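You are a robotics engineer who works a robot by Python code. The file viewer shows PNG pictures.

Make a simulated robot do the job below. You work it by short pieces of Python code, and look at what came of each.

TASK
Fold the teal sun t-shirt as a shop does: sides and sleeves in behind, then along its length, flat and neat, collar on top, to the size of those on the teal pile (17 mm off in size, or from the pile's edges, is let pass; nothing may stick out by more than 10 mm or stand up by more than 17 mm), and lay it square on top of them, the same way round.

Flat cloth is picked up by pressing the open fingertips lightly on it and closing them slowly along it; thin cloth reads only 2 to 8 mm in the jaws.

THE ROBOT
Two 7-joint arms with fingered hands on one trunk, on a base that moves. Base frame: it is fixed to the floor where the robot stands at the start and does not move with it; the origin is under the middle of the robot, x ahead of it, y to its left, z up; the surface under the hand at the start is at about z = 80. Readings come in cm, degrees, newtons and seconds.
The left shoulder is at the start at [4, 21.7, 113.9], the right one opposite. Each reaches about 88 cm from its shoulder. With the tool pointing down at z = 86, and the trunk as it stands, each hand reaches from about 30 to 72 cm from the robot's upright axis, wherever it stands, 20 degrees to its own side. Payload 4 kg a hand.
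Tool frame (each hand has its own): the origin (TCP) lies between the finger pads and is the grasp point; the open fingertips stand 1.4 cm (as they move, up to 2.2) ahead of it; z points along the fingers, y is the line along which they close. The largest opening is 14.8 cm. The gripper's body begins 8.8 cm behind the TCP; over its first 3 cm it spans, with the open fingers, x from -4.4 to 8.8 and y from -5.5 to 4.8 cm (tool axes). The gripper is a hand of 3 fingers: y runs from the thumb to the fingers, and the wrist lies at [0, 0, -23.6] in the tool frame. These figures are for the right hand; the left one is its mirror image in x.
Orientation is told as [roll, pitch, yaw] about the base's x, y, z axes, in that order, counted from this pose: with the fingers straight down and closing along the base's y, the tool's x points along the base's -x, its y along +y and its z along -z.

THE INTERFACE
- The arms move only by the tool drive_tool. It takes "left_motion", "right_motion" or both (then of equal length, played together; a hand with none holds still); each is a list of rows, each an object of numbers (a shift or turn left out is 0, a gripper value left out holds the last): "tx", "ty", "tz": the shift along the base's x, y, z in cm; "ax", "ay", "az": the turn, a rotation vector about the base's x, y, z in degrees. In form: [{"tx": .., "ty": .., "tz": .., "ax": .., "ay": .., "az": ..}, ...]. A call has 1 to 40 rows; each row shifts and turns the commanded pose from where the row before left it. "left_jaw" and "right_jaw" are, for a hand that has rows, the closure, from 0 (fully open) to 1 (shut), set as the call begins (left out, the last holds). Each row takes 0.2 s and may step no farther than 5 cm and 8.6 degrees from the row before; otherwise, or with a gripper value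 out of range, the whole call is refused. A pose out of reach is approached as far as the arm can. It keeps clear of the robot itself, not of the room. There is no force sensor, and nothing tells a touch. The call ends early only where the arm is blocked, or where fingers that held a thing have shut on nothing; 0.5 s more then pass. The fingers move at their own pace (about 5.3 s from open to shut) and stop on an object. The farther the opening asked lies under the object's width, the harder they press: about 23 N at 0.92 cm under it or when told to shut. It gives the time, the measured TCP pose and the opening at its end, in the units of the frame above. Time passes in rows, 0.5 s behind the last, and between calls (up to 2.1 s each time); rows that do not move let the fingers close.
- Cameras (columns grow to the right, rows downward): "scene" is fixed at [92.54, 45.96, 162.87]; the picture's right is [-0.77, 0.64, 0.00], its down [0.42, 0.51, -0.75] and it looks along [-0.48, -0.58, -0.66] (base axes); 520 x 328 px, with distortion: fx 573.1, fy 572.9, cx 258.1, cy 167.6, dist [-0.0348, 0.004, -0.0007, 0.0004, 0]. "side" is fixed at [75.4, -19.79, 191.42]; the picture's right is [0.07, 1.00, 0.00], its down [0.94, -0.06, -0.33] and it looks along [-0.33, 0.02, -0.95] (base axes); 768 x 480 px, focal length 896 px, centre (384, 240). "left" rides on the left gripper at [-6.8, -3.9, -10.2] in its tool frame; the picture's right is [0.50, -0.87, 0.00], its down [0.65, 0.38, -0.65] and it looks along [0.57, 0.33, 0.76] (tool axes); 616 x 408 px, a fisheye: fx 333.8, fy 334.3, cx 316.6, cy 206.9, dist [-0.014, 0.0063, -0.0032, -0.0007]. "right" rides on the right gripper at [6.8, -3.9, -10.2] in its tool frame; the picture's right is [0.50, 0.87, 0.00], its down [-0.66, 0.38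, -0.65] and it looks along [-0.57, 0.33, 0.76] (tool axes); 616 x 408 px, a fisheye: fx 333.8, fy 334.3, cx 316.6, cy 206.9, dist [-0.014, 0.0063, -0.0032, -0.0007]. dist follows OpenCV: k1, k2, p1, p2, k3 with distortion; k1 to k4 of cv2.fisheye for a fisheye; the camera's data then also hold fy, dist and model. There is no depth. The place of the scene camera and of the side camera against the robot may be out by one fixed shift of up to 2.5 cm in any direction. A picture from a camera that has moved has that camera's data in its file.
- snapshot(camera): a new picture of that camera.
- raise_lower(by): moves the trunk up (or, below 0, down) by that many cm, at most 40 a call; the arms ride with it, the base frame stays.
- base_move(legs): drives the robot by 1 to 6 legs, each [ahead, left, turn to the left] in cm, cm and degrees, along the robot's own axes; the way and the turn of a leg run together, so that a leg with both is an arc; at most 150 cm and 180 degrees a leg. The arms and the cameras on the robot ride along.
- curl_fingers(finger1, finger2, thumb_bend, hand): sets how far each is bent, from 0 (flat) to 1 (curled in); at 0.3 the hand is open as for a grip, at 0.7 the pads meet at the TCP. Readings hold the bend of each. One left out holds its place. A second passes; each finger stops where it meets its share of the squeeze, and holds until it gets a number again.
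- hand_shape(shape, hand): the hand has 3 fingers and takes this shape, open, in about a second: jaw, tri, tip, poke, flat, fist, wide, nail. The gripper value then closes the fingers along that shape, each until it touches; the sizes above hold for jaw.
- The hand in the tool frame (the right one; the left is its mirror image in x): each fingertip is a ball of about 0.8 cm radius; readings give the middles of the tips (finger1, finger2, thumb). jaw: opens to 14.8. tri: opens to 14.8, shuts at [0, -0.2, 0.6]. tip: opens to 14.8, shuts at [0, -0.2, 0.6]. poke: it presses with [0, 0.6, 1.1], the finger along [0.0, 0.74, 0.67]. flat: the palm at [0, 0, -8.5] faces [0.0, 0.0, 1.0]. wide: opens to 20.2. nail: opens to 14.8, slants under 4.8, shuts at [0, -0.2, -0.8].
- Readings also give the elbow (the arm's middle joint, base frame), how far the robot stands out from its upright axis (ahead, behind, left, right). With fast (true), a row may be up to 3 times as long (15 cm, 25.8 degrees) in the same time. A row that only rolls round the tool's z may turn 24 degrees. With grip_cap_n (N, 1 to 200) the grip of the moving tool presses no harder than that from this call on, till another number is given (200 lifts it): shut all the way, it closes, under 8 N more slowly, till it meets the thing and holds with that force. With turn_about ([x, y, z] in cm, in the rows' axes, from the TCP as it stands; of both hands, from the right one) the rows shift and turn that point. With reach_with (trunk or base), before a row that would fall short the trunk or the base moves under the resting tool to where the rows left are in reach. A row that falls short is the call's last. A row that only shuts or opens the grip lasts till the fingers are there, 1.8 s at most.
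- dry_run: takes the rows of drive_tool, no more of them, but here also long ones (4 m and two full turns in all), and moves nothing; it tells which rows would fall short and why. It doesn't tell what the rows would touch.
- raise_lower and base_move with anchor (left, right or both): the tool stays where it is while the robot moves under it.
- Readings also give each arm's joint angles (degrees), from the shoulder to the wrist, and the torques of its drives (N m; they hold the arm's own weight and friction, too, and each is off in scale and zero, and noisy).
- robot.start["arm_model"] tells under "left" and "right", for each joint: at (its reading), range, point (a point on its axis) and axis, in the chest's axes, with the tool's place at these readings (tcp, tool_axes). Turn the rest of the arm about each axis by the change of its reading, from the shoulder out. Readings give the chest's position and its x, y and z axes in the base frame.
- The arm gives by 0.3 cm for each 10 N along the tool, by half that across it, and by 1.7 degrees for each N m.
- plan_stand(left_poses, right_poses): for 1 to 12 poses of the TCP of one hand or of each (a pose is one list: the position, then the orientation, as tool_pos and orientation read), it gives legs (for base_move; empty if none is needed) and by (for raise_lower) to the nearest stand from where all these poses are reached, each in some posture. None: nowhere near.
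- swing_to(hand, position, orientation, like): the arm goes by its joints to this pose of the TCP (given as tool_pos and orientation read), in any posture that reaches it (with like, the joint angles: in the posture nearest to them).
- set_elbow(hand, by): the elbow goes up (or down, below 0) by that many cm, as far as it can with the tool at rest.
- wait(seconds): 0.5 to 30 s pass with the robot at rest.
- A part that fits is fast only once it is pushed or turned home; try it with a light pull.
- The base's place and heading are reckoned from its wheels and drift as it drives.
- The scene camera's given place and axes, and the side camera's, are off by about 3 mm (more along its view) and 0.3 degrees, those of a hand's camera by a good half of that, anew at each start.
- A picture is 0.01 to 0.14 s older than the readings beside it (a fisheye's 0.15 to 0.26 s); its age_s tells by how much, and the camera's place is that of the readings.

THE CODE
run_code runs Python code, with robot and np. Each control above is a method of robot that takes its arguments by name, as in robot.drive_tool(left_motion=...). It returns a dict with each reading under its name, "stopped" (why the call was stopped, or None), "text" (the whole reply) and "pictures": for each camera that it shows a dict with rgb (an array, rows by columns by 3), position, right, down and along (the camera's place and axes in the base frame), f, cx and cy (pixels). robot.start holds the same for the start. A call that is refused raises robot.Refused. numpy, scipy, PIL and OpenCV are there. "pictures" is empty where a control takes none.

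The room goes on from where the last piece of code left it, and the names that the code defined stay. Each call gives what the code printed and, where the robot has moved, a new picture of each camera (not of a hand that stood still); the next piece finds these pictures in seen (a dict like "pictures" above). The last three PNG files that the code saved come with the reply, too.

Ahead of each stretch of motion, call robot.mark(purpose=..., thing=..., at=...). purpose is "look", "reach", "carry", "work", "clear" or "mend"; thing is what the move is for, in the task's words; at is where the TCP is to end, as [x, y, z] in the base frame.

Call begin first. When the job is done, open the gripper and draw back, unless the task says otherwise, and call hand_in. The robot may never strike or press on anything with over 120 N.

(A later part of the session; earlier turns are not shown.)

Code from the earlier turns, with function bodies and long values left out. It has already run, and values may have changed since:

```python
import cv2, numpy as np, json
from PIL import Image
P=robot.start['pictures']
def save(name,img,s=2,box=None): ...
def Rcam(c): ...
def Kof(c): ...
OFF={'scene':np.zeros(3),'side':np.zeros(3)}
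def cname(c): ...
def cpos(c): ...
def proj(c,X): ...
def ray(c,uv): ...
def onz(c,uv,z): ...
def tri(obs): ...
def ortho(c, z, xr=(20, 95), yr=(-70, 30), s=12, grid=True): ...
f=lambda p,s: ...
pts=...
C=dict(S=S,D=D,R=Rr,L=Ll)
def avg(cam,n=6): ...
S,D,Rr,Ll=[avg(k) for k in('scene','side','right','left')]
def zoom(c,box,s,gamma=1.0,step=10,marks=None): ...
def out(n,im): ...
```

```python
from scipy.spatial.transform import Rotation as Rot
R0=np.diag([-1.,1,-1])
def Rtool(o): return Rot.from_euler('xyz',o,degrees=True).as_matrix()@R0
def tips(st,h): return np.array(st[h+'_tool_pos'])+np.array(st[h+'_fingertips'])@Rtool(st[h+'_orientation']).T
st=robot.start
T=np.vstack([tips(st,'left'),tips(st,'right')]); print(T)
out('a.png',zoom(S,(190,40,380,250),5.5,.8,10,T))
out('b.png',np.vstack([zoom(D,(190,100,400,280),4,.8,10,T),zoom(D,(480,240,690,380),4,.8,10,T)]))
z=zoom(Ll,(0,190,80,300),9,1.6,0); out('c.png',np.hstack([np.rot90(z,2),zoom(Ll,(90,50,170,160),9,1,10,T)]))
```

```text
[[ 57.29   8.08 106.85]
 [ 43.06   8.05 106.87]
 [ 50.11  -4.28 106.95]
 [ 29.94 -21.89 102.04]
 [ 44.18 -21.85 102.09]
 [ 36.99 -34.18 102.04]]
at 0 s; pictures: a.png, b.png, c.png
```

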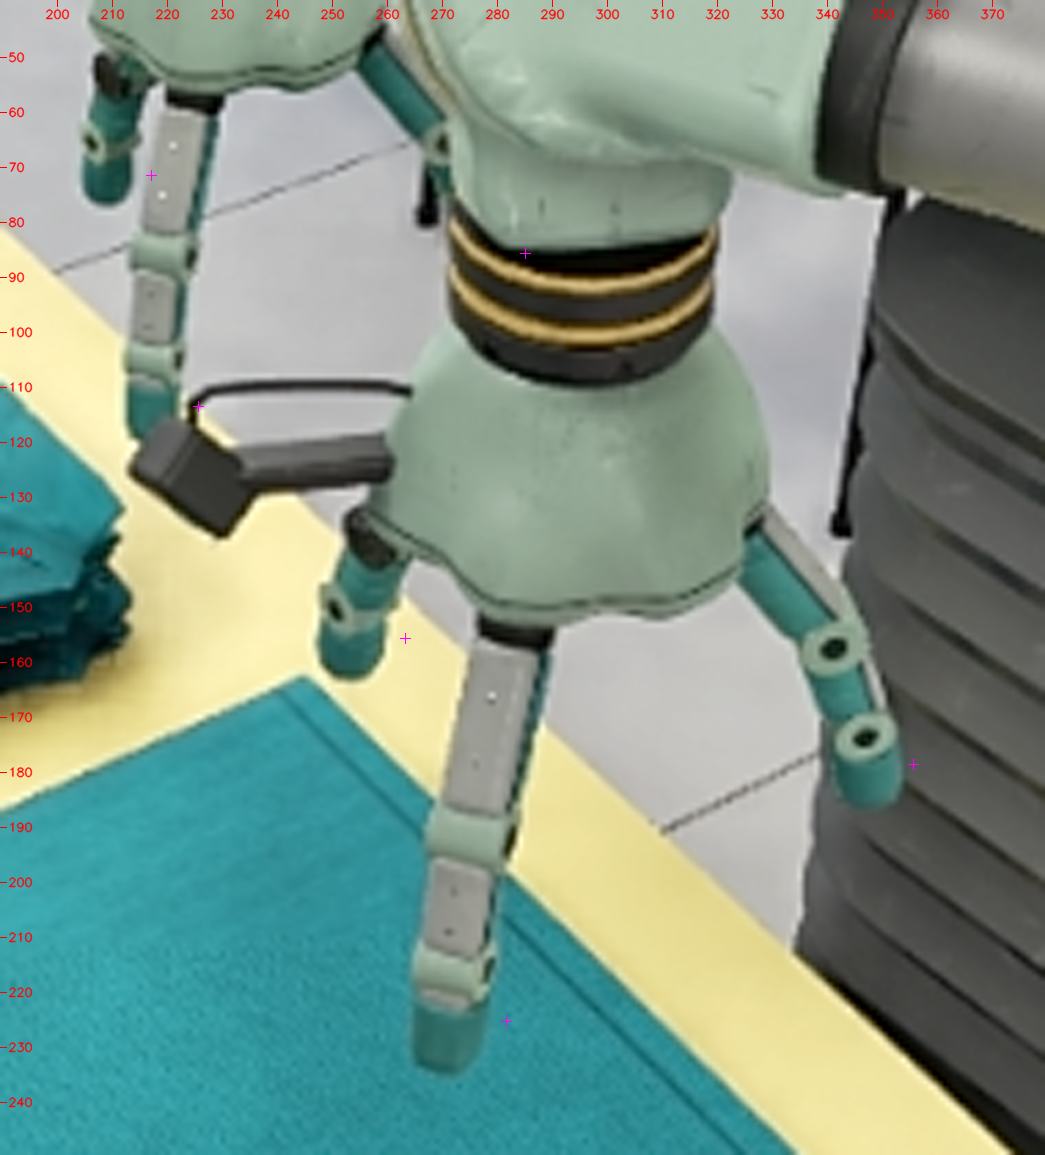

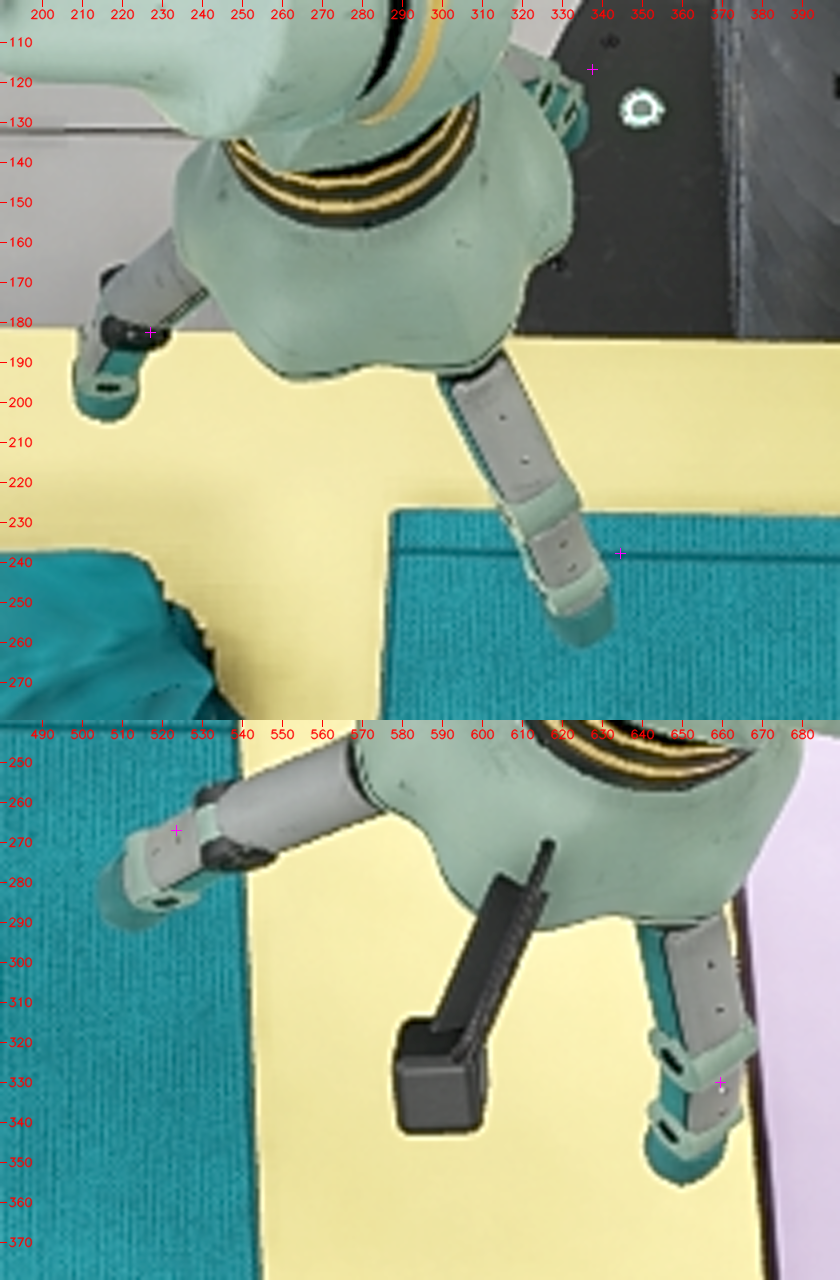

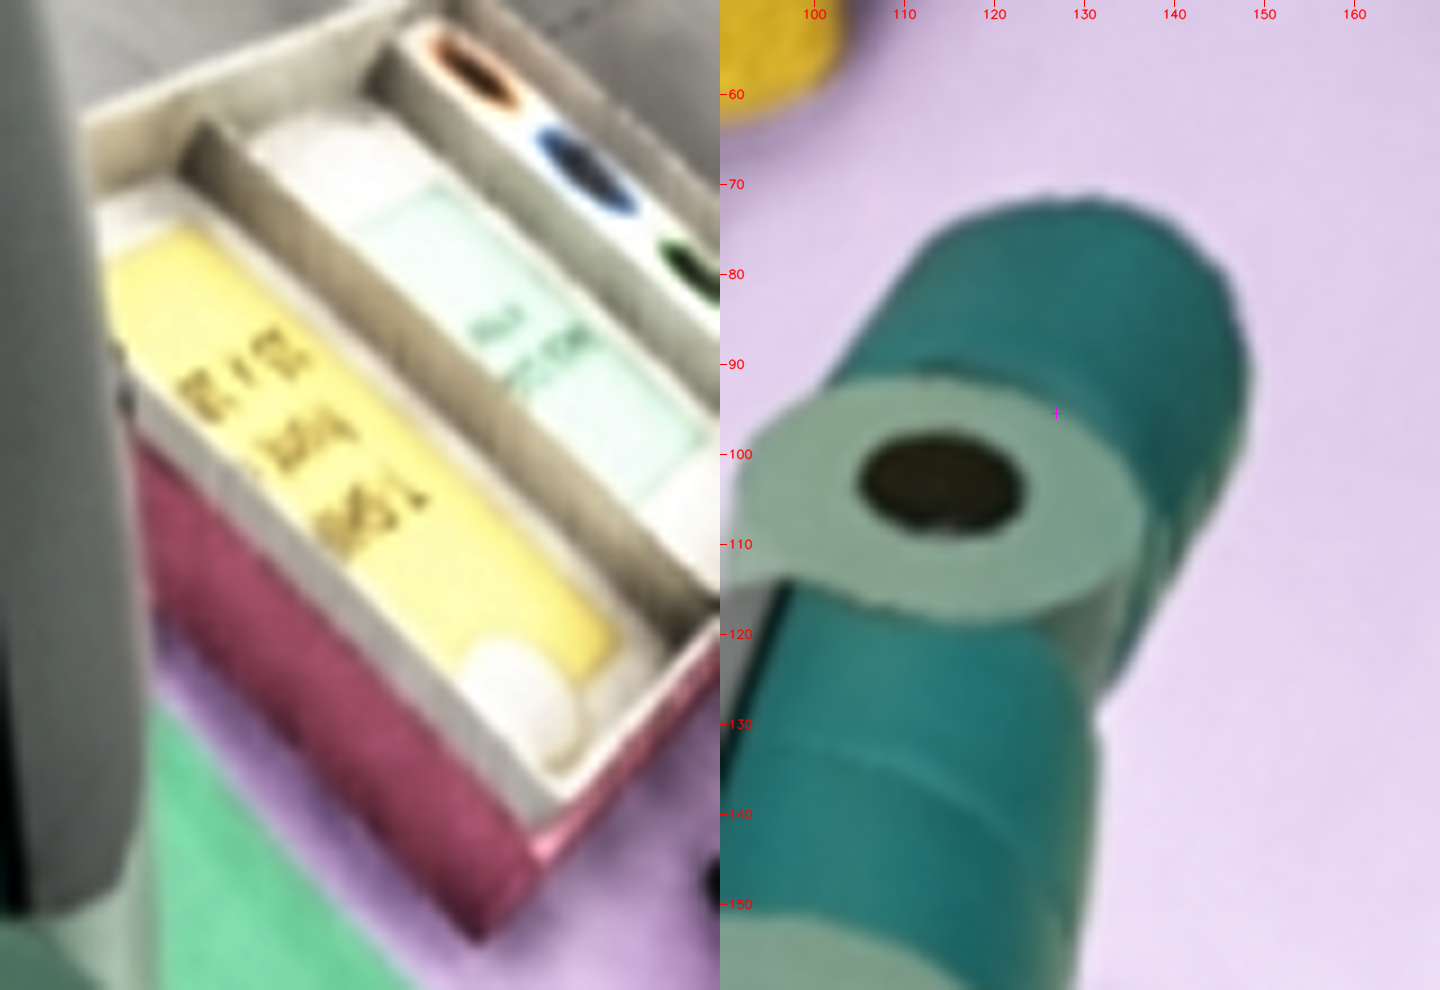

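```python
from scipy.optimize import least_squares
ft=[('S',0,(271,228.3)),('S',1,(347.3,180.6)),('S',2,(253.5,157.3)),('S',4,(217.3,115.7)),('S',5,(209,72.8)),
    ('D',5,(216,197)),('D',4,(334.8,253.3)),('D',2,(512.8,283.8)),('D',0,(650,346.3))]
pts['hemR']['L']=(579.8,65.3); pts['hemL']['L']=(367.8,135.2); del pts['hemL']['R']
pts['tabcorner']=dict(S=f((1298,914),3),L=(281,206.5))
names=[n for n in pts if n!='pilesun']
C=dict(S=S,D=D,R=Rr,L=Ll)
def adj(c,d,r):
    c=dict(c); Q=Rot.from_rotvec(np.radians(r)).as_matrix()
    c['position']=np.array(c['position'])+d
    for k in('right','down','along'): c[k]=Q@np.array(c[k])
    return c
def cams(p): return {k:adj(C[k],p[3+6*i:6+6*i]+(p[:3] if i<2 else 0),p[6+6*i:9+6*i]) for i,k in enumerate('SDRL')}
def res(p):
    cc=cams(p); r=[]
    for k,i,uv in ft: r+=list((proj(cc[k],T[i])-uv)/.8)
    for j,n in enumerate(names):
        X=[p[28+2*j],p[29+2*j],p[27]-(.25 if n=='tabcorner' else 0)]
        for k,uv in pts[n].items(): r+=list((proj(cc[k],X)-uv)/.7)
    for k,uv in pts['pilesun'].items(): r+=list((proj(cc[k],p[-3:])-uv)/1.2)
    for i in range(4):
        s=1 if i<2 else .6
        r+=list(p[3+6*i:6+6*i]/(.3*s))+list(p[6+6*i:9+6*i]/(.25*s))
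    r+=list(p[:3]/2); return np.array(r)
p0=np.r_[np.zeros(27),80.3,np.concatenate([onz(C[list(pts[n])[0]],list(pts[n].values())[0],80.3)[:2] for n in names]),44,-50,84]
sol=least_squares(res,p0); p=sol.x
cov=np.linalg.inv(sol.jac.T@sol.jac)
print(p[:3],p[3:27].reshape(4,6),p[27],np.sqrt(cov[27,27]),np.sqrt(np.mean(sol.fun**2)))
for j,n in enumerate(names): print(n,p[28+2*j:30+2*j])
print('pilesun',p[-3:])
CAL={'scene':(p[:3]+p[3:6],p[6:9]),'side':(p[:3]+p[9:12],p[12:15])}
HC={}
for h,i,c in(('right',2,Rr),('left',3,Ll)):
    HC[h]=(Rcam(c)@p[3+6*i:6+6*i],Rcam(c)@p[6+6*i:9+6*i])
def fix(name,c):
    if name in CAL: return adj(c,*CAL[name])
    return adj(c,HC[name][0]@Rcam(c),HC[name][1]@Rcam(c))
def look(name,n=4): return fix(name,avg(name,n))
S0,D0,R0c,L0=[fix(k,c) for k,c in zip(('scene','side','right','left'),(S,D,Rr,Ll))]
for n,a,b in [('fold near',(169.5,92.5),(75,238.7)),('fold far',(103,116.5),(54,373.5)),('sh far',(136,161),(209.5,379.5)),('neck far',(161,163.3),(235.5,349)),('neck near',(202.5,146.5),(242.7,269)),('sh near',(212,132),(225,239.5)),('bot far',(141,183.3),(223.5,391)),('bot fold far',(101.8,125),(59.5,383.5)),('bot neck far',(160.5,171.5),(243,357))]:
    print(n,tri([(S0,a),(D0,b)]))
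print('table', [onz(S0,f(q,3),80) for q in [(531,209),(0,398),(1298,914),(112,984),(0,735)]],[onz(D0,q,80) for q in [(0,178.5),(610,189)]])
for z in (10,20,30): print(z,[onz(D0,f(q,2),z)[:2] for q in [(640,345),(660,215),(735,135),(1168,340),(1155,255)]])
out('a.png',ortho(S0,84.3,(28,62),(-65,-28),28)); out('b.png',ortho(D0,84.3,(28,62),(-65,-28),28))
```

```text
[-1.55  0.56  0.03] [[ 0.07 -0.32 -0.26 -0.01  0.01 -0.13]
 [-0.11  0.34  0.26  0.11 -0.09 -0.15]
 [ 0.06  0.24 -0.15  0.06  0.02  0.1 ]
 [-0.06  0.06  0.1   0.04  0.06  0.03]] 80.35339598391555 0.15178318268000277 0.6151478969745743
hemR [ 32.97 -28.45]
hemL [35.96  4.48]
pitR [ 59.03 -30.93]
slvRlow [ 57.22 -34.5 ]
sun [ 64.16 -14.71]
slvRtop [ 65.88 -40.88]
neckR [ 78.68 -21.52]
pitL [61.99  2.42]
slvLlow [60.84  6.13]
tabcorner [31.3  20.89]
pilesun [ 43.26 -48.62  85.5 ]
fold near (array([ 34.75, -54.68,  85.77]), [0.08, 0.08])
fold far (array([ 51.51, -56.52,  85.54]), [0.02, 0.02])
sh far (array([ 53.66, -38.04,  85.8 ]), [0.13, 0.13])
neck far (array([ 49.87, -34.97,  85.05]), [0.05, 0.05])
neck near (array([ 39.94, -33.96,  85.02]), [0.1, 0.1])
sh near (array([ 36.05, -35.96,  85.74]), [0.01, 0.01])
bot far (array([ 54.  , -37.28,  80.2 ]), [0.04, 0.04])
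bot fold far (array([ 52.29, -56.51,  83.5 ]), [0.04, 0.04])
bot neck far (array([ 50.61, -34.28,  83.68]), [0.05, 0.05])
table [array([ 23.06, -70.37,  80.  ]), array([ 70.52, -73.97,  80.  ]), array([31.18, 20.85, 80.  ]), array([ 85.57, -18.09,  80.  ]), array([ 83.56, -39.86,  80.  ])] [array([ 23.21, -67.05,  80.  ]), array([30.4 , 14.86, 80.  ])]
10 [array([ -5.11, -27.17]), array([-20.88, -24.18]), array([-30.51, -15.07]), array([-1.71, 30.92]), array([-12.08,  30.94])]
20 [array([ -0.77, -26.72]), array([-15.68, -23.89]), array([-24.78, -15.28]), array([ 2.45, 28.18]), array([-7.36, 28.2 ])]
30 [array([  3.57, -26.26]), array([-10.47, -23.59]), array([-19.04, -15.49]), array([ 6.6 , 25.44]), array([-2.64, 25.45])]
at 0 s; pictures: a.png, b.png
```

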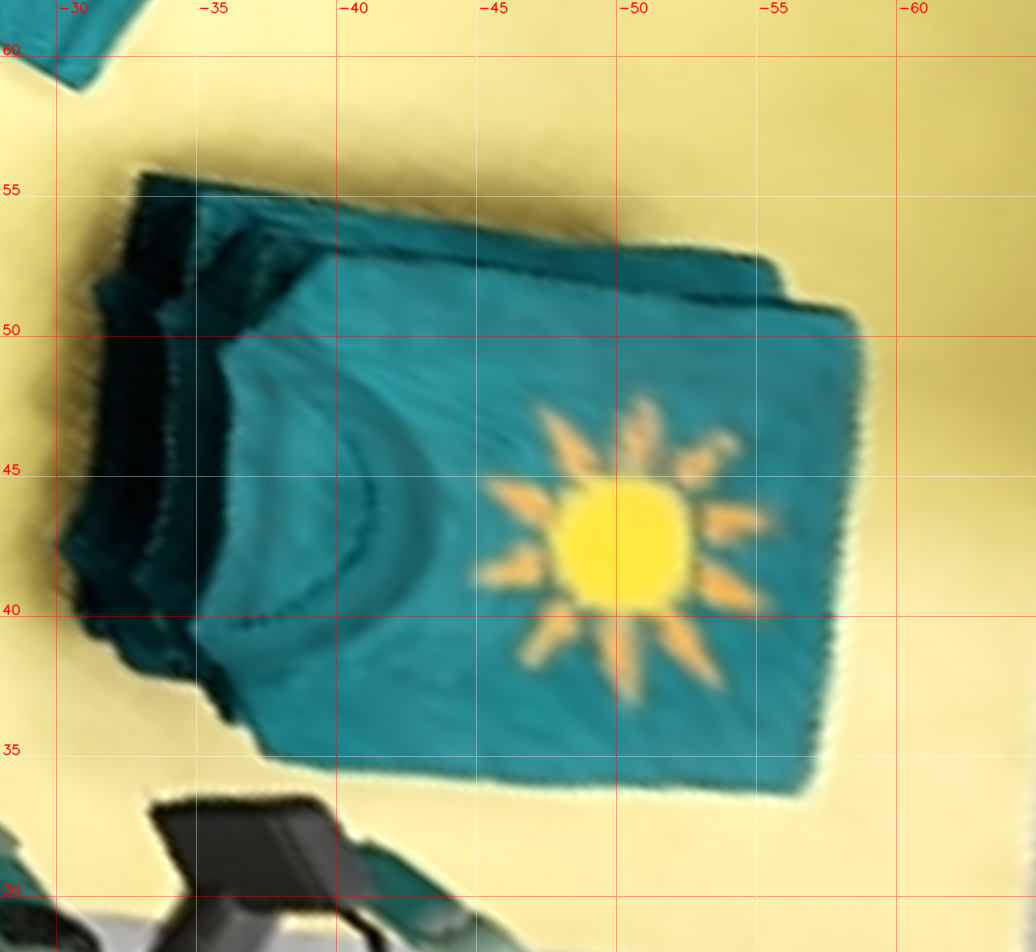

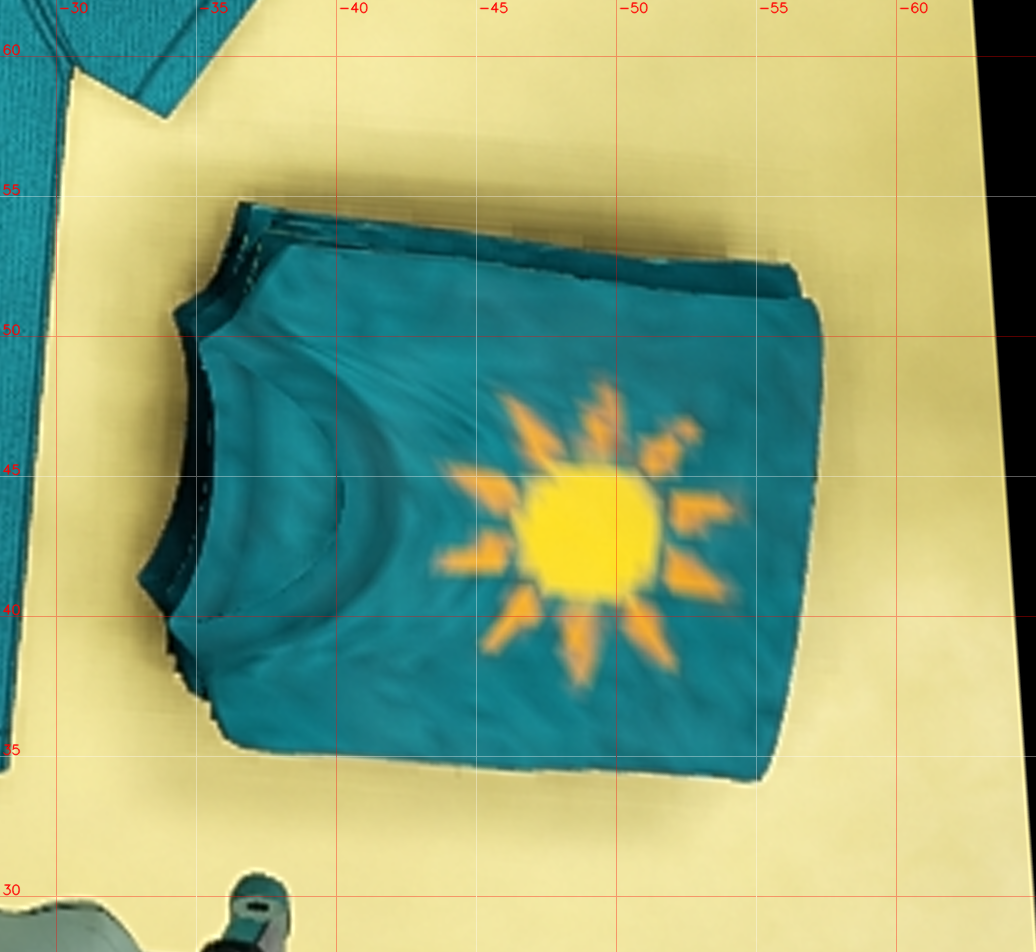

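```python
S1=look('scene',12); D1=look('side',8); R1=look('right',8)
out('a.png',zoom(S1,(55,185,195,328),8,.7))
out('b.png',np.hstack([zoom(S1,(290,220,360,300),10,.7),zoom(D1,(500,400,600,480),10,.7)]))
out('c.png',zoom(R1,(0,150,616,408),2.5,.7,50))
```

```text
at 0 s; pictures: a.png, b.png, c.png
```

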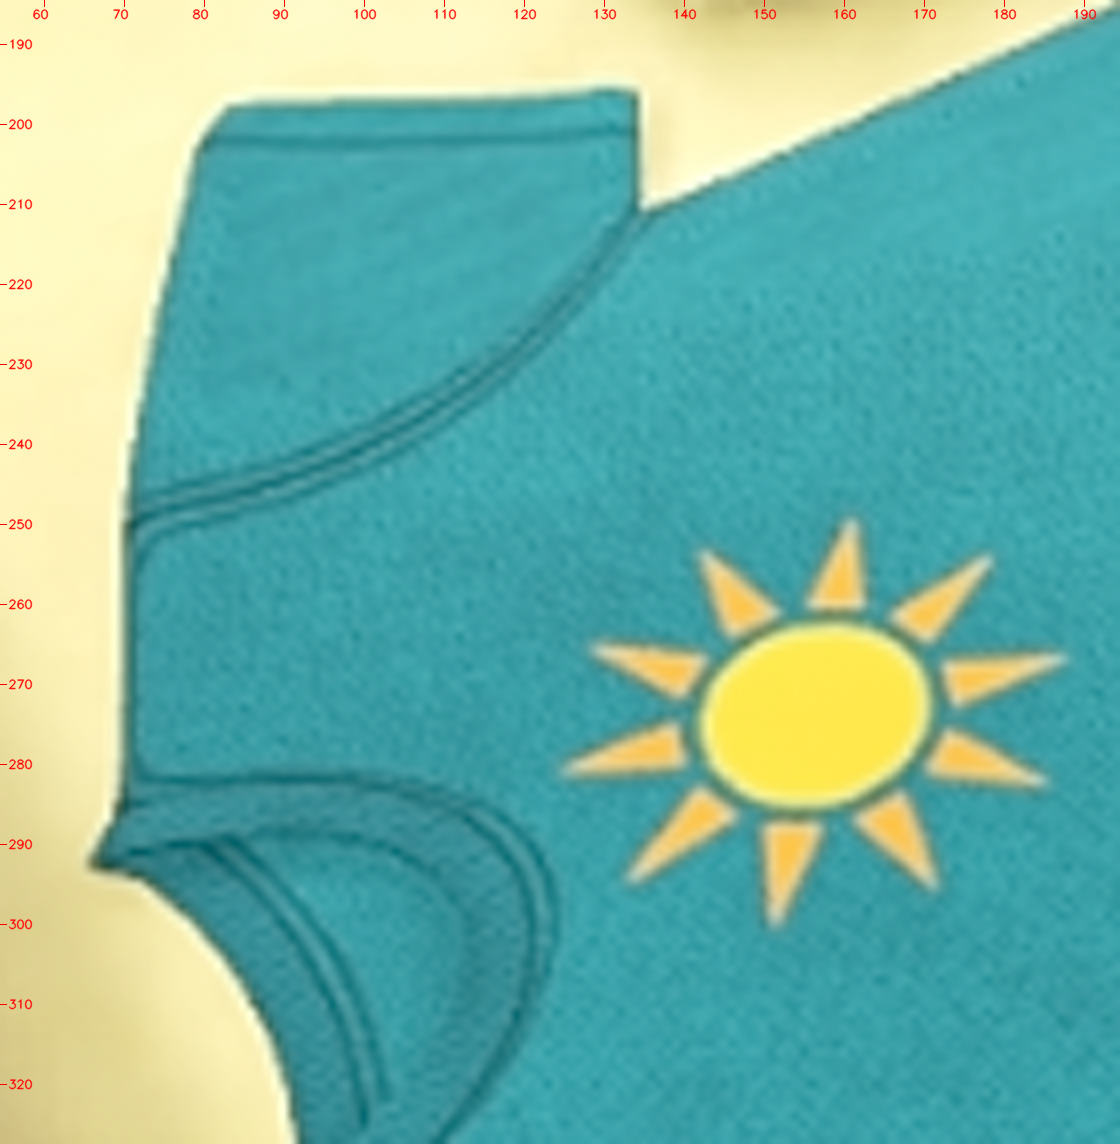

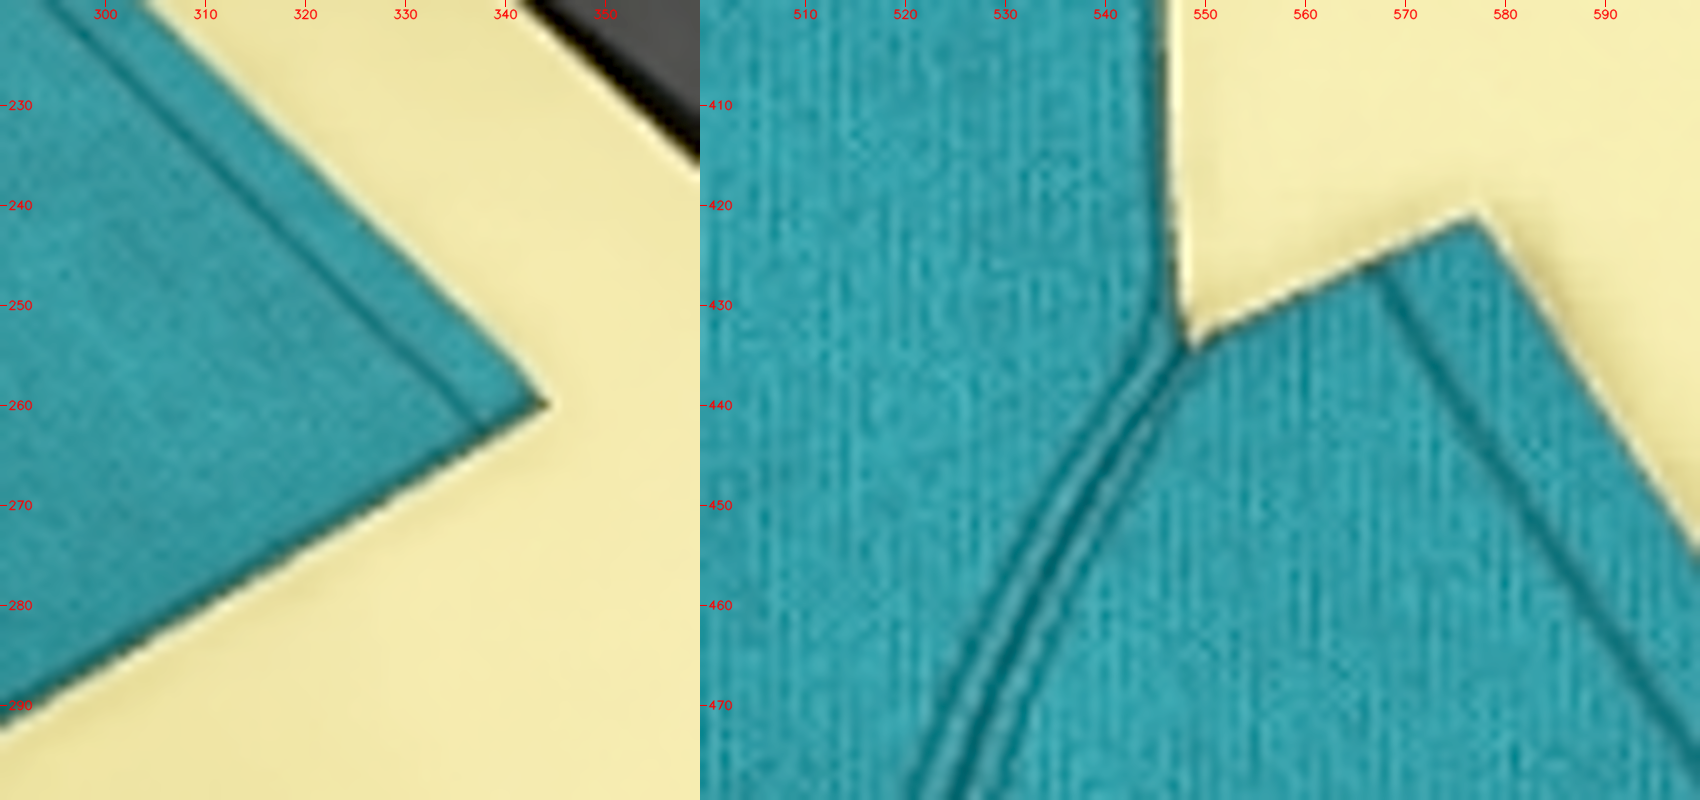

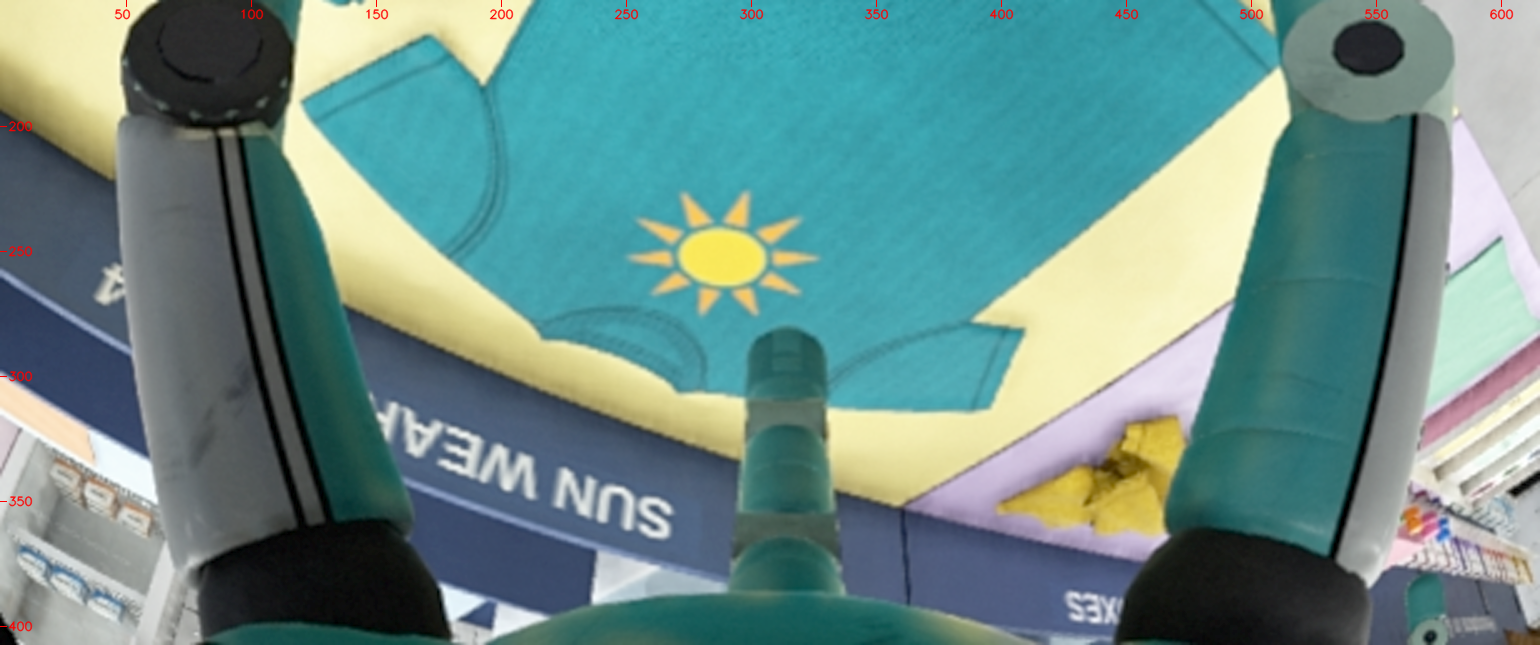

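```python
AM=robot.start['arm_model']
def fk(h,q):
    m=AM[h]; R=np.eye(3); t=np.zeros(3); P_=[];A_=[]
    for i in range(7):
        a=np.array(m['axis'][i],float); a/=np.linalg.norm(a); p_=np.array(m['point'][i],float)
        P_.append(R@p_+t); A_.append(R@a)
        Q=Rot.from_rotvec(a*np.radians(q[i]-m['at'][i])).as_matrix()
        t=t+R@(p_-Q@p_); R=R@Q
    return R@np.array(m['tcp'])+t, R@np.array(m['tool_axes']).T, np.array(P_),np.array(A_)
def Rz(a): return Rot.from_euler('z',a,degrees=True).as_matrix()
def Rv(ax,a): ax=np.array(ax,float); return Rot.from_rotvec(ax/np.linalg.norm(ax)*np.radians(a)).as_matrix()
def ik(h,q0,pos,R,base,zc=113.8,elb=None):
    Rb=Rz(base[2]); c=np.array([base[0],base[1],zc])+Rb@[.45,0,0]
    pt=Rb.T@(np.array(pos)-c); Rt=Rb.T@R
    rg=np.array(AM[h]['range']); mid=rg.mean(1); half=(rg[:,1]-rg[:,0])/2
    def r(q):
        p_,R_,P_,A_=fk(h,q)
        return np.r_[(p_-pt)*10,Rot.from_matrix(R_@Rt.T).as_rotvec()*300,(q-q0)*.01,((q-mid)/half)**5*1.0,(P_[3][2]-(P_[1][2]+P_[5][2])/2-7)*.1]
    s=least_squares(r,np.clip(q0,rg[:,0]+.1,rg[:,1]-.1),bounds=(rg[:,0],rg[:,1]))
    p_,R_,P_,A_=fk(h,s.x)
    return s.x,np.linalg.norm(p_-pt),Rb@P_[3]+c,Rb@P_[5]+c
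U=np.array([.9959,-.0904,0]);V=np.array([.0904,.9959,0]);H0=np.array([34.47,-11.99,0]);Z=np.array([0,0,1.])
def sh(u,v,z): return H0+u*U+v*V+z*Z
def chain(h,seq):
    q=np.array(AM[h]['at']); prev=(np.array(st[h+'_tool_pos']),Rtool(st[h+'_orientation']),np.array([0,0,0.]))
    for n,p_,R_,b in seq:
        b=np.array(b,float); rv=Rot.from_matrix(R_@prev[1].T).as_rotvec(); worst=0
        for s in np.linspace(0,1,7)[1:]:
            q,e,el,w=ik(h,q,prev[0]+(p_-prev[0])*s,Rot.from_rotvec(rv*s).as_matrix()@prev[1],prev[2]+(b-prev[2])*s); worst=max(worst,e)
        print(h,n,q.round(0),round(e,2),round(worst,2),'elbow',el.round(0),'wrist',w.round(0)); prev=(p_,R_,b)
B1=(-1.5,-12,50);B2=(-1.5,-10,0)
def tb(a,b,z): return np.array([29.35,0,0])+a*U+b*V+z*Z   # table frame: a from near edge, b along it
chain('right',[('pinch',sh(42,9.25,82),Rz(-35)@R0,B1),('lift',np.array([60,-14,118]),Rz(-35-45)@Rv([1,0,0],0)@R0,B1),
 ('far',tb(46,-23,117),Rv(V,-50)@Rz(-125)@R0,B2),('near',tb(3,-24,82),Rv(V,-30)@Rz(-125)@R0,B2)])
chain('left',[('pinch',sh(0.5,9.25,82),Rz(25)@R0,B1),('lift',np.array([33,16,118]),Rz(25-45)@R0,B1),
 ('far',tb(46,17,117),Rv(V,-50)@Rz(-65)@R0,B2),('near',tb(3,17,82),Rv(V,-30)@Rz(-65)@R0,B2)])
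# backboard height: top edge seen by the right camera, on the plane of the back edge
for uv in [(100,317),(200,360),(262,380)]:
    d=ray(R1,uv); p_=cpos(R1); t=(56.6-(p_-tb(0,0,0))@U)/(d@U); print(p_+t*d)
for uv in [(200,305),(250,322)]: print((onz(R1,uv,80)-tb(0,0,0))@U)
for z in (75,85,95): print('shelf',z,onz(S1,(135.5,67),z),onz(S1,(29,100),z))
```

```text
right pinch [  89.   51. -115.   41.  -96.   87.  137.] 0.0 0.0 elbow [ 54. -21. 113.] wrist [ 77.  -7. 106.]
right lift [ 151.   65. -123.   86. -135.  156.  172.] 0.0 0.0 elbow [ 49. -36. 129.] wrist [ 60. -14. 142.]
right far [ 111.    2.  -35.    2. -164.   89.  172.] 5.6 5.8 elbow [ 36. -31. 129.] wrist [ 62. -33. 138.]
right near [  78.   -9.  -62.    2. -164.  124.  172.] 26.86 26.86 elbow [ 38. -23. 108.] wrist [ 65. -21. 102.]
left pinch [  80.  -23.  -97.   82. -131.  104.  -42.] 0.01 0.01 elbow [ 18.  19. 108.] wrist [ 36.  -3. 106.]
left lift [ 127.   -3.  -93.   67.  -96.  123. -130.] 0.0 0.0 elbow [  7.  24. 135.] wrist [ 33.  16. 142.]
left far [ 117.   26. -112.   58. -104.   59. -134.] 0.0 0.0 elbow [ 33.  25. 128.] wrist [ 59.  14. 132.]
left near [  76.   71. -103.  144. -164.   82.  -95.] 2.37 2.37 elbow [ 17.  45. 110.] wrist [ 26.  20. 103.]
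[ 82.68 -38.59  91.93]
[ 84.3  -20.71  92.36]
[85.37 -8.94 92.64]
60.10853385757729
59.359065240440586
shelf 75 [ 27.38 -86.1   75.  ] [ 57.89 -90.01  75.  ]
shelf 85 [ 34.65 -71.01  85.  ] [ 61.68 -74.47  85.  ]
shelf 95 [ 41.91 -55.91  95.  ] [ 65.46 -58.93  95.  ]
at 0 s; pictures: none, as the robot has not moved
```

```python
def segd(a,b,c,d):
    s=np.linspace(0,1,25)[:,None]; A=a+(b-a)*s; B=c+(d-c)*s
    return np.min(np.linalg.norm(A[:,None]-B[None],axis=-1))
def chain2(seq,start=None,q0=None,n=5):
    start=start or st
    q={h:np.array(q0[h] if q0 else start[h+'_joint angles'],float) for h in('left','right')}
    b0=np.r_[start['robot x, y, heading'],start['chest position'][2]]
    prev={h:(np.array(start[h+'_tool_pos']),Rtool(start[h+'_orientation'])) for h in q}
    for nm,L_,R_,b in seq:
        b=np.array(b,float); tg={'left':L_,'right':R_}; worst={h:0 for h in q}; dmin=99
        for s in np.linspace(0,1,n+1)[1:]:
            bb=b0+(b-b0)*s; G={}; o={}
            for h in q:
                rv=Rot.from_matrix(tg[h][1]@prev[h][1].T).as_rotvec(); p_=prev[h][0]+(tg[h][0]-prev[h][0])*s
                q[h],e,el,w=ik(h,q[h],p_,Rot.from_rotvec(rv*s).as_matrix()@prev[h][1],bb[:3],bb[3]); worst[h]=max(worst[h],e)
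                sho=np.array([bb[0],bb[1],bb[3]])+Rz(bb[2])@[4,21.7*(1 if h=='left' else -1),0]
                G[h]=[sho,el,w,w+(p_-w)*.6]; o[h]=(e,el,np.linalg.norm(w-sho))
            d=min(segd(G['left'][i],G['left'][i+1],G['right'][j],G['right'][j+1]) for i in range(3) for j in range(3)); dmin=min(dmin,d)
        for h in q: print(f'{nm:6}{h:6}',q[h].round(0),'err %.1f/%.1f'%(o[h][0],worst[h]),'elb',o[h][1].round(0),'reach %.1f'%o[h][2],'gap %.0f/%.0f'%(d,dmin))
        prev=tg; b0=b
for B1 in [(-0.7,-7,38),(-1.2,-12,40)]:
    B2=(B1[0],B1[1],0); print(B1)
    chain2([('pinch',(sh(1.2,9.25,82),Rz(25)@R0),(sh(41.2,9.25,82),Rz(85)@R0),B1+(113.8,)),
    ('lift',(np.array([40,14,119.]),Rz(25-50)@R0),(np.array([62,-18,119.]),Rz(85-50)@R0),B1+(125,)),
    ('turn',(np.array([40,14,119.]),Rz(25-50)@R0),(np.array([62,-18,119.]),Rz(85-50)@R0),B2+(125,)),
    ('far',(tb(45,16,117),Rv(V,-40)@Rz(-65)@R0),(tb(45,-24,117),Rv(V,-40)@Rz(-5)@R0),B2+(125,)),
    ('near',(tb(4,16,82),Rv(V,-15)@Rz(-65)@R0),(tb(4,-24,82),Rv(V,-15)@Rz(-5)@R0),B2+(125,))])
```

```text
(-0.7, -7, 38)
pinch left   [  92.  -20. -108.   88. -112.   85.  -20.] err 0.0/0.0 elb [ 25.  21. 114.] reach 50.5 gap 19/19
pinch right  [  89.   38. -116.   36.  -94.   88.   12.] err 0.0/0.0 elb [ 52. -19. 112.] reach 62.9 gap 19/19
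lift  left   [ 116.   -1.  -95.   78.  -98.  110. -110.] err 0.0/0.0 elb [ 17.  30. 141.] reach 53.9 gap 39/25
lift  right  [ 139.   67. -125.   91. -116.  125.   69.] err 0.0/0.0 elb [ 45. -40. 137.] reach 49.5 gap 39/25
turn  left   [ 124.   45. -103.  114. -100.  112.  -85.] err 0.0/0.0 elb [ 27.  38. 140.] reach 40.7 gap 38/38
turn  right  [ 114.    7. -113.   43.  -98.  116.   48.] err 0.0/0.0 elb [ 37. -30. 139.] reach 62.2 gap 38/38
far   left   [ 109.   24. -112.   63. -108.   62. -128.] err 0.0/0.0 elb [ 36.  27. 136.] reach 58.1 gap 40/37
far   right  [ 111.   29. -111.   76. -123.   71.  129.] err 0.0/0.0 elb [ 35. -44. 136.] reach 54.6 gap 40/37
near  left   [  83.   46. -132.  131. -164.   73.  -71.] err 0.3/0.3 elb [ 30.  40. 120.] reach 32.8 gap 40/40
near  right  [  73.   40. -117.  134. -164.   91.  172.] err 1.4/1.4 elb [ 31. -50. 115.] reach 31.8 gap 40/40
(-1.2, -12, 40)
pinch left   [  93.  -16. -109.   89. -110.   83.  -25.] err 0.0/0.0 elb [ 22.  19. 115.] reach 50.3 gap 19/19
pinch right  [  86.   31. -113.   23.  -95.   92.    7.] err 0.0/0.0 elb [ 51. -18. 111.] reach 64.1 gap 19/19
lift  left   [ 116.    0.  -98.   73.  -98.  110. -119.] err 0.0/0.0 elb [ 15.  26. 141.] reach 55.4 gap 39/27
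lift  right  [ 135.   63. -123.   90. -113.  122.   75.] err 0.0/0.0 elb [ 47. -41. 137.] reach 50.1 gap 39/27
turn  left   [ 128.   51. -108.  113. -101.  113.  -94.] err 0.0/0.0 elb [ 23.  36. 140.] reach 41.4 gap 38/38
turn  right  [ 112.   -2. -114.   30.  -99.  120.   44.] err 0.0/0.0 elb [ 37. -29. 138.] reach 63.7 gap 38/38
far   left   [ 109.   28. -113.   61. -104.   60. -135.] err 0.0/0.0 elb [ 35.  24. 135.] reach 58.7 gap 40/37
far   right  [ 110.   22. -110.   73. -123.   73.  131.] err 0.0/0.0 elb [ 36. -45. 136.] reach 55.5 gap 40/37
near  left   [  77.   59. -123.  130. -163.   72.  -85.] err 0.0/0.0 elb [ 23.  40. 119.] reach 33.5 gap 40/40
near  right  [  71.   31. -113.  130. -164.   98.  172.] err 1.4/1.4 elb [ 33. -50. 113.] reach 33.4 gap 40/40
at 0 s; pictures: none, as the robot has not moved
```

```python
B1=(-0.7,-6,39)
for B2,zt,tl in [((-4,-6,0),113.8,0),((-4,-6,0),113.8,10),((-0.7,-6,0),113.8,0)]:
    print(B2,zt,tl)
    chain2([('pinch',(sh(1.2,9.25,82),Rz(25)@R0),(sh(41.2,9.25,82),Rz(85)@R0),B1+(113.8,)),
    ('lift',(np.array([36,16,119.]),Rz(25-55)@R0),(np.array([56,-18.6,119.]),Rz(85-55)@R0),B1+(zt,)),
    ('turn',(np.array([36,16,119.]),Rz(25-55)@R0),(np.array([56,-18.6,119.]),Rz(85-55)@R0),B2+(zt,)),
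    ('far',(tb(45,16,117),Rv(V,-50)@Rz(-65)@R0),(tb(45,-24,117),Rv(V,-50)@Rz(-5)@R0),B2+(zt,)),
    ('near',(tb(4.5,16,82),Rv(V,-tl)@Rz(-65)@R0),(tb(4.5,-24,82),Rv(V,-tl)@Rz(-5)@R0),B2+(zt,))])
```

```text
(-4, -6, 0) 113.8 0
pinch left   [  91.  -23. -107.   87. -113.   86.  -20.] err 0.0/0.0 elb [ 25.  21. 114.] reach 51.1 gap 18/18
pinch right  [  90.   42. -116.   40.  -95.   87.   14.] err 0.0/0.0 elb [ 53. -19. 113.] reach 62.4 gap 18/18
lift  left   [ 127.    1.  -92.   73.  -97.  124. -127.] err 0.0/0.0 elb [ 13.  30. 136.] reach 55.4 gap 40/25
lift  right  [ 159.   64. -131.   92. -122.  149.   62.] err 0.0/0.0 elb [ 42. -40. 130.] reach 49.2 gap 40/25
turn  left   [ 137.   41. -104.  101.  -97.  128. -106.] err 0.0/0.0 elb [ 20.  38. 135.] reach 46.1 gap 39/39
turn  right  [ 123.    4. -118.   32. -103.  135.   34.] err 0.0/0.0 elb [ 31. -27. 133.] reach 63.6 gap 39/39
far   left   [ 115.   19. -110.   52. -105.   60. -133.] err 0.0/0.0 elb [ 32.  25. 128.] reach 60.5 gap 40/38
far   right  [ 118.   26. -110.   67. -121.   69.  123.] err 0.0/0.0 elb [ 30. -41. 129.] reach 57.1 gap 40/38
near  left   [  97.   46. -117.  124. -122.   82. -100.] err 0.0/0.0 elb [ 27.  40. 116.] reach 36.2 gap 40/40
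near  right  [  92.   44. -112.  131. -128.   88.  158.] err 0.0/0.0 elb [ 28. -51. 114.] reach 32.9 gap 40/40
(-4, -6, 0) 113.8 10
pinch left   [  91.  -23. -107.   87. -113.   86.  -20.] err 0.0/0.0 elb [ 25.  21. 114.] reach 51.1 gap 18/18
pinch right  [  90.   42. -116.   40.  -95.   87.   14.] err 0.0/0.0 elb [ 53. -19. 113.] reach 62.4 gap 18/18
lift  left   [ 127.    1.  -92.   73.  -97.  124. -127.] err 0.0/0.0 elb [ 13.  30. 136.] reach 55.4 gap 40/25
lift  right  [ 159.   64. -131.   92. -122.  149.   62.] err 0.0/0.0 elb [ 42. -40. 130.] reach 49.2 gap 40/25
turn  left   [ 137.   41. -104.  101.  -97.  128. -106.] err 0.0/0.0 elb [ 20.  38. 135.] reach 46.1 gap 39/39
turn  right  [ 123.    4. -118.   32. -103.  135.   34.] err 0.0/0.0 elb [ 31. -27. 133.] reach 63.6 gap 39/39
far   left   [ 115.   19. -110.   52. -105.   60. -133.] err 0.0/0.0 elb [ 32.  25. 128.] reach 60.5 gap 40/38
far   right  [ 118.   26. -110.   67. -121.   69.  123.] err 0.0/0.0 elb [ 30. -41. 129.] reach 57.1 gap 40/38
near  left   [  96.   48. -119.  132. -137.   81.  -89.] err 0.0/0.0 elb [ 26.  41. 115.] reach 32.4 gap 40/40
near  right  [  89.   44. -111.  139. -145.   94.  166.] err 0.0/0.0 elb [ 28. -51. 112.] reach 29.1 gap 40/40
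(-0.7, -6, 0) 113.8 0
pinch left   [  91.  -23. -107.   87. -113.   86.  -20.] err 0.0/0.0 elb [ 25.  21. 114.] reach 51.1 gap 18/18
pinch right  [  90.   42. -116.   40.  -95.   87.   14.] err 0.0/0.0 elb [ 53. -19. 113.] reach 62.4 gap 18/18
lift  left   [ 127.    1.  -92.   73.  -97.  124. -127.] err 0.0/0.0 elb [ 13.  30. 136.] reach 55.4 gap 40/25
lift  right  [ 159.   64. -131.   92. -122.  149.   62.] err 0.0/0.0 elb [ 42. -40. 130.] reach 49.2 gap 40/25
turn  left   [ 139.   44. -101.  107.  -95.  128. -102.] err 0.0/0.0 elb [ 22.  39. 135.] reach 43.6 gap 40/40
turn  right  [ 127.   12. -112.   51. -100.  129.   50.] err 0.0/0.0 elb [ 33. -32. 135.] reach 60.7 gap 40/40
far   left   [ 117.   25. -109.   66. -113.   63. -124.] err 0.0/0.0 elb [ 34.  28. 129.] reach 57.4 gap 40/38
far   right  [ 120.   31. -108.   78. -126.   73.  128.] err 0.0/0.0 elb [ 32. -44. 129.] reach 54.0 gap 40/38
near  left   [  97.   48. -118.  131. -126.   83.  -95.] err 0.0/0.0 elb [ 30.  41. 116.] reach 33.0 gap 40/40
near  right  [  90.   45. -111.  138. -132.   90.  164.] err 0.0/0.0 elb [ 31. -51. 113.] reach 29.7 gap 40/40
at 0 s; pictures: none, as the robot has not moved
```

```python
from scipy.interpolate import PchipInterpolator
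CMD={}
def sync(r,hands=('left','right')):
    for h in hands: CMD[h]=(np.array(r[h+'_tool_pos'],float),Rtool(r[h+'_orientation']))
def show(r):
    global st
    st=r
    print('t',r['time'],'stopped',r['stopped'],'base',r['robot x, y, heading'],'chest z',r['chest position'][2])
    for h in('left','right'):
        print(' ',h,r[h+'_tool_pos'],r[h+'_orientation'],'cmd',CMD[h][0] if h in CMD else None,'open',r[h+'_opening'],'bend',r[h+'_bend'])
        print('    q',r[h+'_joint angles'],'tq',r[h+'_joint torques'],'elb',r[h+'_elbow'])
        print('    tips',r[h+'_fingertips'],'z',tips(r,h)[:,2])
def leg_to(x,y,hd):
    b=st['robot x, y, heading']; th=hd-b[2]; d=Rz(-b[2])@[x-b[0],y-b[1],0]
    v=Rz(-th/2)@d/np.sinc(th/360)
    return [round(float(v[0]),2),round(float(v[1]),2),round(float(th),2)]
def rows_from(poses,p0,R_0):
    rows=[]
    for p_,R_ in poses:
        d=p_-p0; a=np.degrees(Rot.from_matrix(R_@R_0.T).as_rotvec())
        rows.append(dict(tx=float(d[0]),ty=float(d[1]),tz=float(d[2]),ax=float(a[0]),ay=float(a[1]),az=float(a[2]))); p0,R_0=p_,R_
    return rows
def ease(n,ramp=3):
    w=np.minimum(np.minimum(np.arange(n)+.7,n-np.arange(n)-.3)/ramp,1); return np.cumsum(w)/w.sum()
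def path(h,wps,n,knots=None,ramp=3):
    # smooth way from the commanded pose through wps [(pos,R),...]
    W=[CMD[h]]+list(wps); k=np.array(knots if knots is not None else np.linspace(0,1,len(W)))
    Pp=PchipInterpolator(k,np.array([w[0] for w in W])); o=[]
    for s in ease(n,ramp):
        s=min(s,1); i=min(np.searchsorted(k,s,side='right')-1,len(W)-2); t=(s-k[i])/(k[i+1]-k[i])
        rv=Rot.from_matrix(W[i+1][1]@W[i][1].T).as_rotvec()
        o.append((Pp(s),Rot.from_rotvec(rv*t).as_matrix()@W[i][1]))
    return o
def mk(L=None,R=None):
    kw={}
    for h,ps in(('left',L),('right',R)):
        if ps is not None:
            rows=rows_from(ps,*CMD[h]); kw[h+'_motion']=rows
            mt=max(np.linalg.norm([r['tx'],r['ty'],r['tz']]) for r in rows); ma=max(np.linalg.norm([r['ax'],r['ay'],r['az']]) for r in rows)
            assert mt<=5 and ma<=8.6,(h,mt,ma)
    return kw
def dry(L=None,R=None):
    print(robot.dry_run(**mk(L,R))['text'][:900])
def go(L=None,R=None,quiet=False,**kw):
    global st
    r=robot.drive_tool(**mk(L,R),**kw)
    for h,ps in(('left',L),('right',R)):
        if ps is not None: CMD[h]=ps[-1]
    st=r
    if r['stopped']: print('STOPPED',r['text'][:700]); sync(r)
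    if not quiet: show(r)
    return r
leg=leg_to(-0.8,-7.5,41); print(leg)
robot.mark(purpose='reach',thing='teal sun t-shirt (shoulder and hem on its left fold line)',at=[float(x) for x in sh(41.2,9.25,82)])
r=robot.base_move(legs=[leg]); sync(r); show(r)
```

```text
[-3.48, -6.66, 40.9]
t 2.3 stopped None base [-1.05, -7.21, 40.8] chest z 113.81
  left [34.64, 28.4, 107.46] [0.1, 0.1, 40.7] cmd [ 34.64  28.4  107.46] open 14.78 bend [0.3, 0.3, 0.3]
    q [115.1, 15.8, -96.8, 84.8, -103.3, 113.1, -59.0] tq [10.98, 0.07, 9.92, -3.02, 0.25, 0.08, -0.18] elb [8.3, 38.5, 128.8]
    tips [[-7.15, 4.14, 0.64], [7.08, 4.13, 0.62], [0.05, -8.21, 0.54]] z [106.81 106.86 106.91]
  right [44.21, -2.85, 102.64] [0.1, 0.0, 40.6] cmd [ 44.21  -2.85 102.64] open 14.78 bend [0.3, 0.3, 0.3]
    q [94.7, 55.7, -68.6, 126.7, -125.4, 138.7, 111.3] tq [11.56, -0.43, 5.32, -0.48, 0.15, -0.04, -0.22] elb [52.2, -28.0, 116.9]
    tips [[7.12, 4.09, 0.6], [-7.12, 4.13, 0.57], [0.07, -8.2, 0.61]] z [102.05 102.08 102.02]
at 2 s; pictures: scene, right, left, side
```

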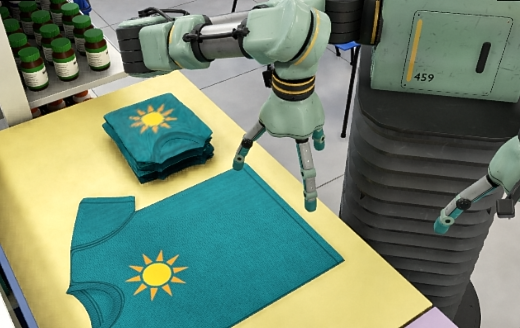

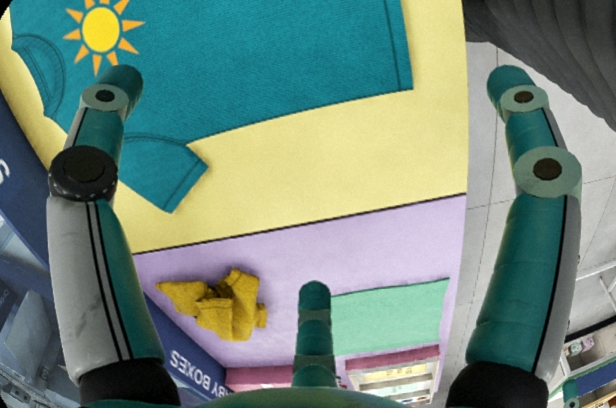

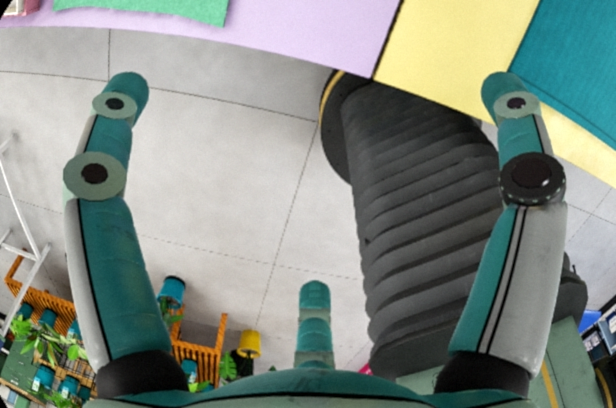

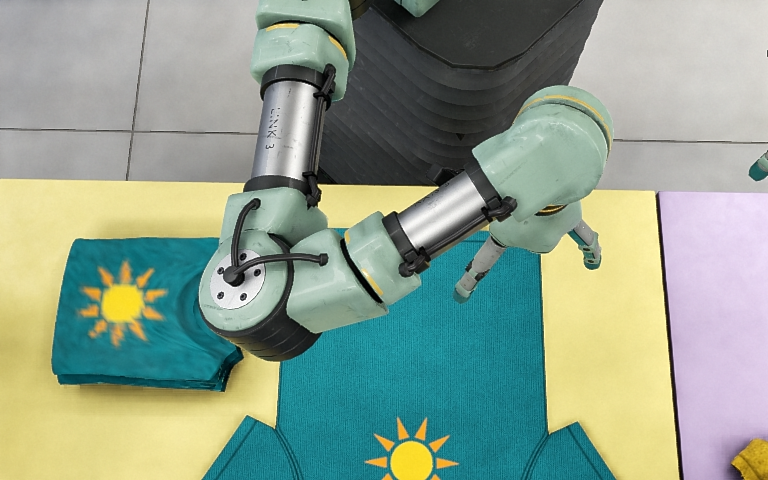

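```python
R2=look('right'); S2=look('scene'); D2=look('side')
half=[(0,0),(0,16.53),(26.2,16.6),(24.7,20.4),(33.9,25.9),(40.4,14.8),(43.6,6.7),(44.9,5.5),(43.4,0)]
OUTL=np.array([sh(u,v,80.3) for u,v in half]+[sh(u,-v,80.3) for u,v in half[::-1]])
def draw(im,X,xr,yr,s,col=(255,0,255),closed=False):
    q=np.array([[(yr[1]-p_[1])*s,(xr[1]-p_[0])*s] for p_ in X]).round().astype(np.int32)
    cv2.polylines(im,[q],closed,col,1,cv2.LINE_AA); return im
xr,yr=(25,92),(-35,25)
out('a.png',draw(ortho(R2,80.3,xr,yr,16),OUTL,xr,yr,16))
T=tips(st,'right')
out('b.png',np.hstack([zoom(S2,(220,120,340,220),6,.8,10,T),zoom(D2,(440,220,620,320),6,.8,10,T)]))
print(R2['position'],tri([(R2,(413,88)),(L0,(367.8,135.2))]),tri([(R2,(101,31)),(R0c,pts['sun']['R'])]))
Lp=path('left',[(np.array([36,14,102.]),Rz(33)@R0),(sh(1.0,9.25,86),Rz(25)@R0)],24)
Rp=path('right',[(np.array([68,-5.5,99.]),Rz(140)@R0),(sh(41.4,9.25,86),Rz(205)@R0)],24,knots=[0,.6,1])
dry(Lp,Rp)
```

```text
[ 41.44  -9.93 112.69] (array([35.77,  4.51, 80.02]), [0.03, 0.03]) (array([ 64.37, -14.59,  80.13]), [0.1, 0.1])
every row is in reach
left fingertips at the last pose, as now bent (base frame): [[40.9, 3.8, 85.5], [28.0, -2.1, 85.5], [39.6, -10.3, 85.5]]
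right fingertips at the last pose, as now bent (base frame): [[84.5, -7.2, 85.5], [71.7, -13.2, 85.5], [72.9, 0.9, 85.5]]
at 2 s; pictures: scene, side, a.png, b.png
```

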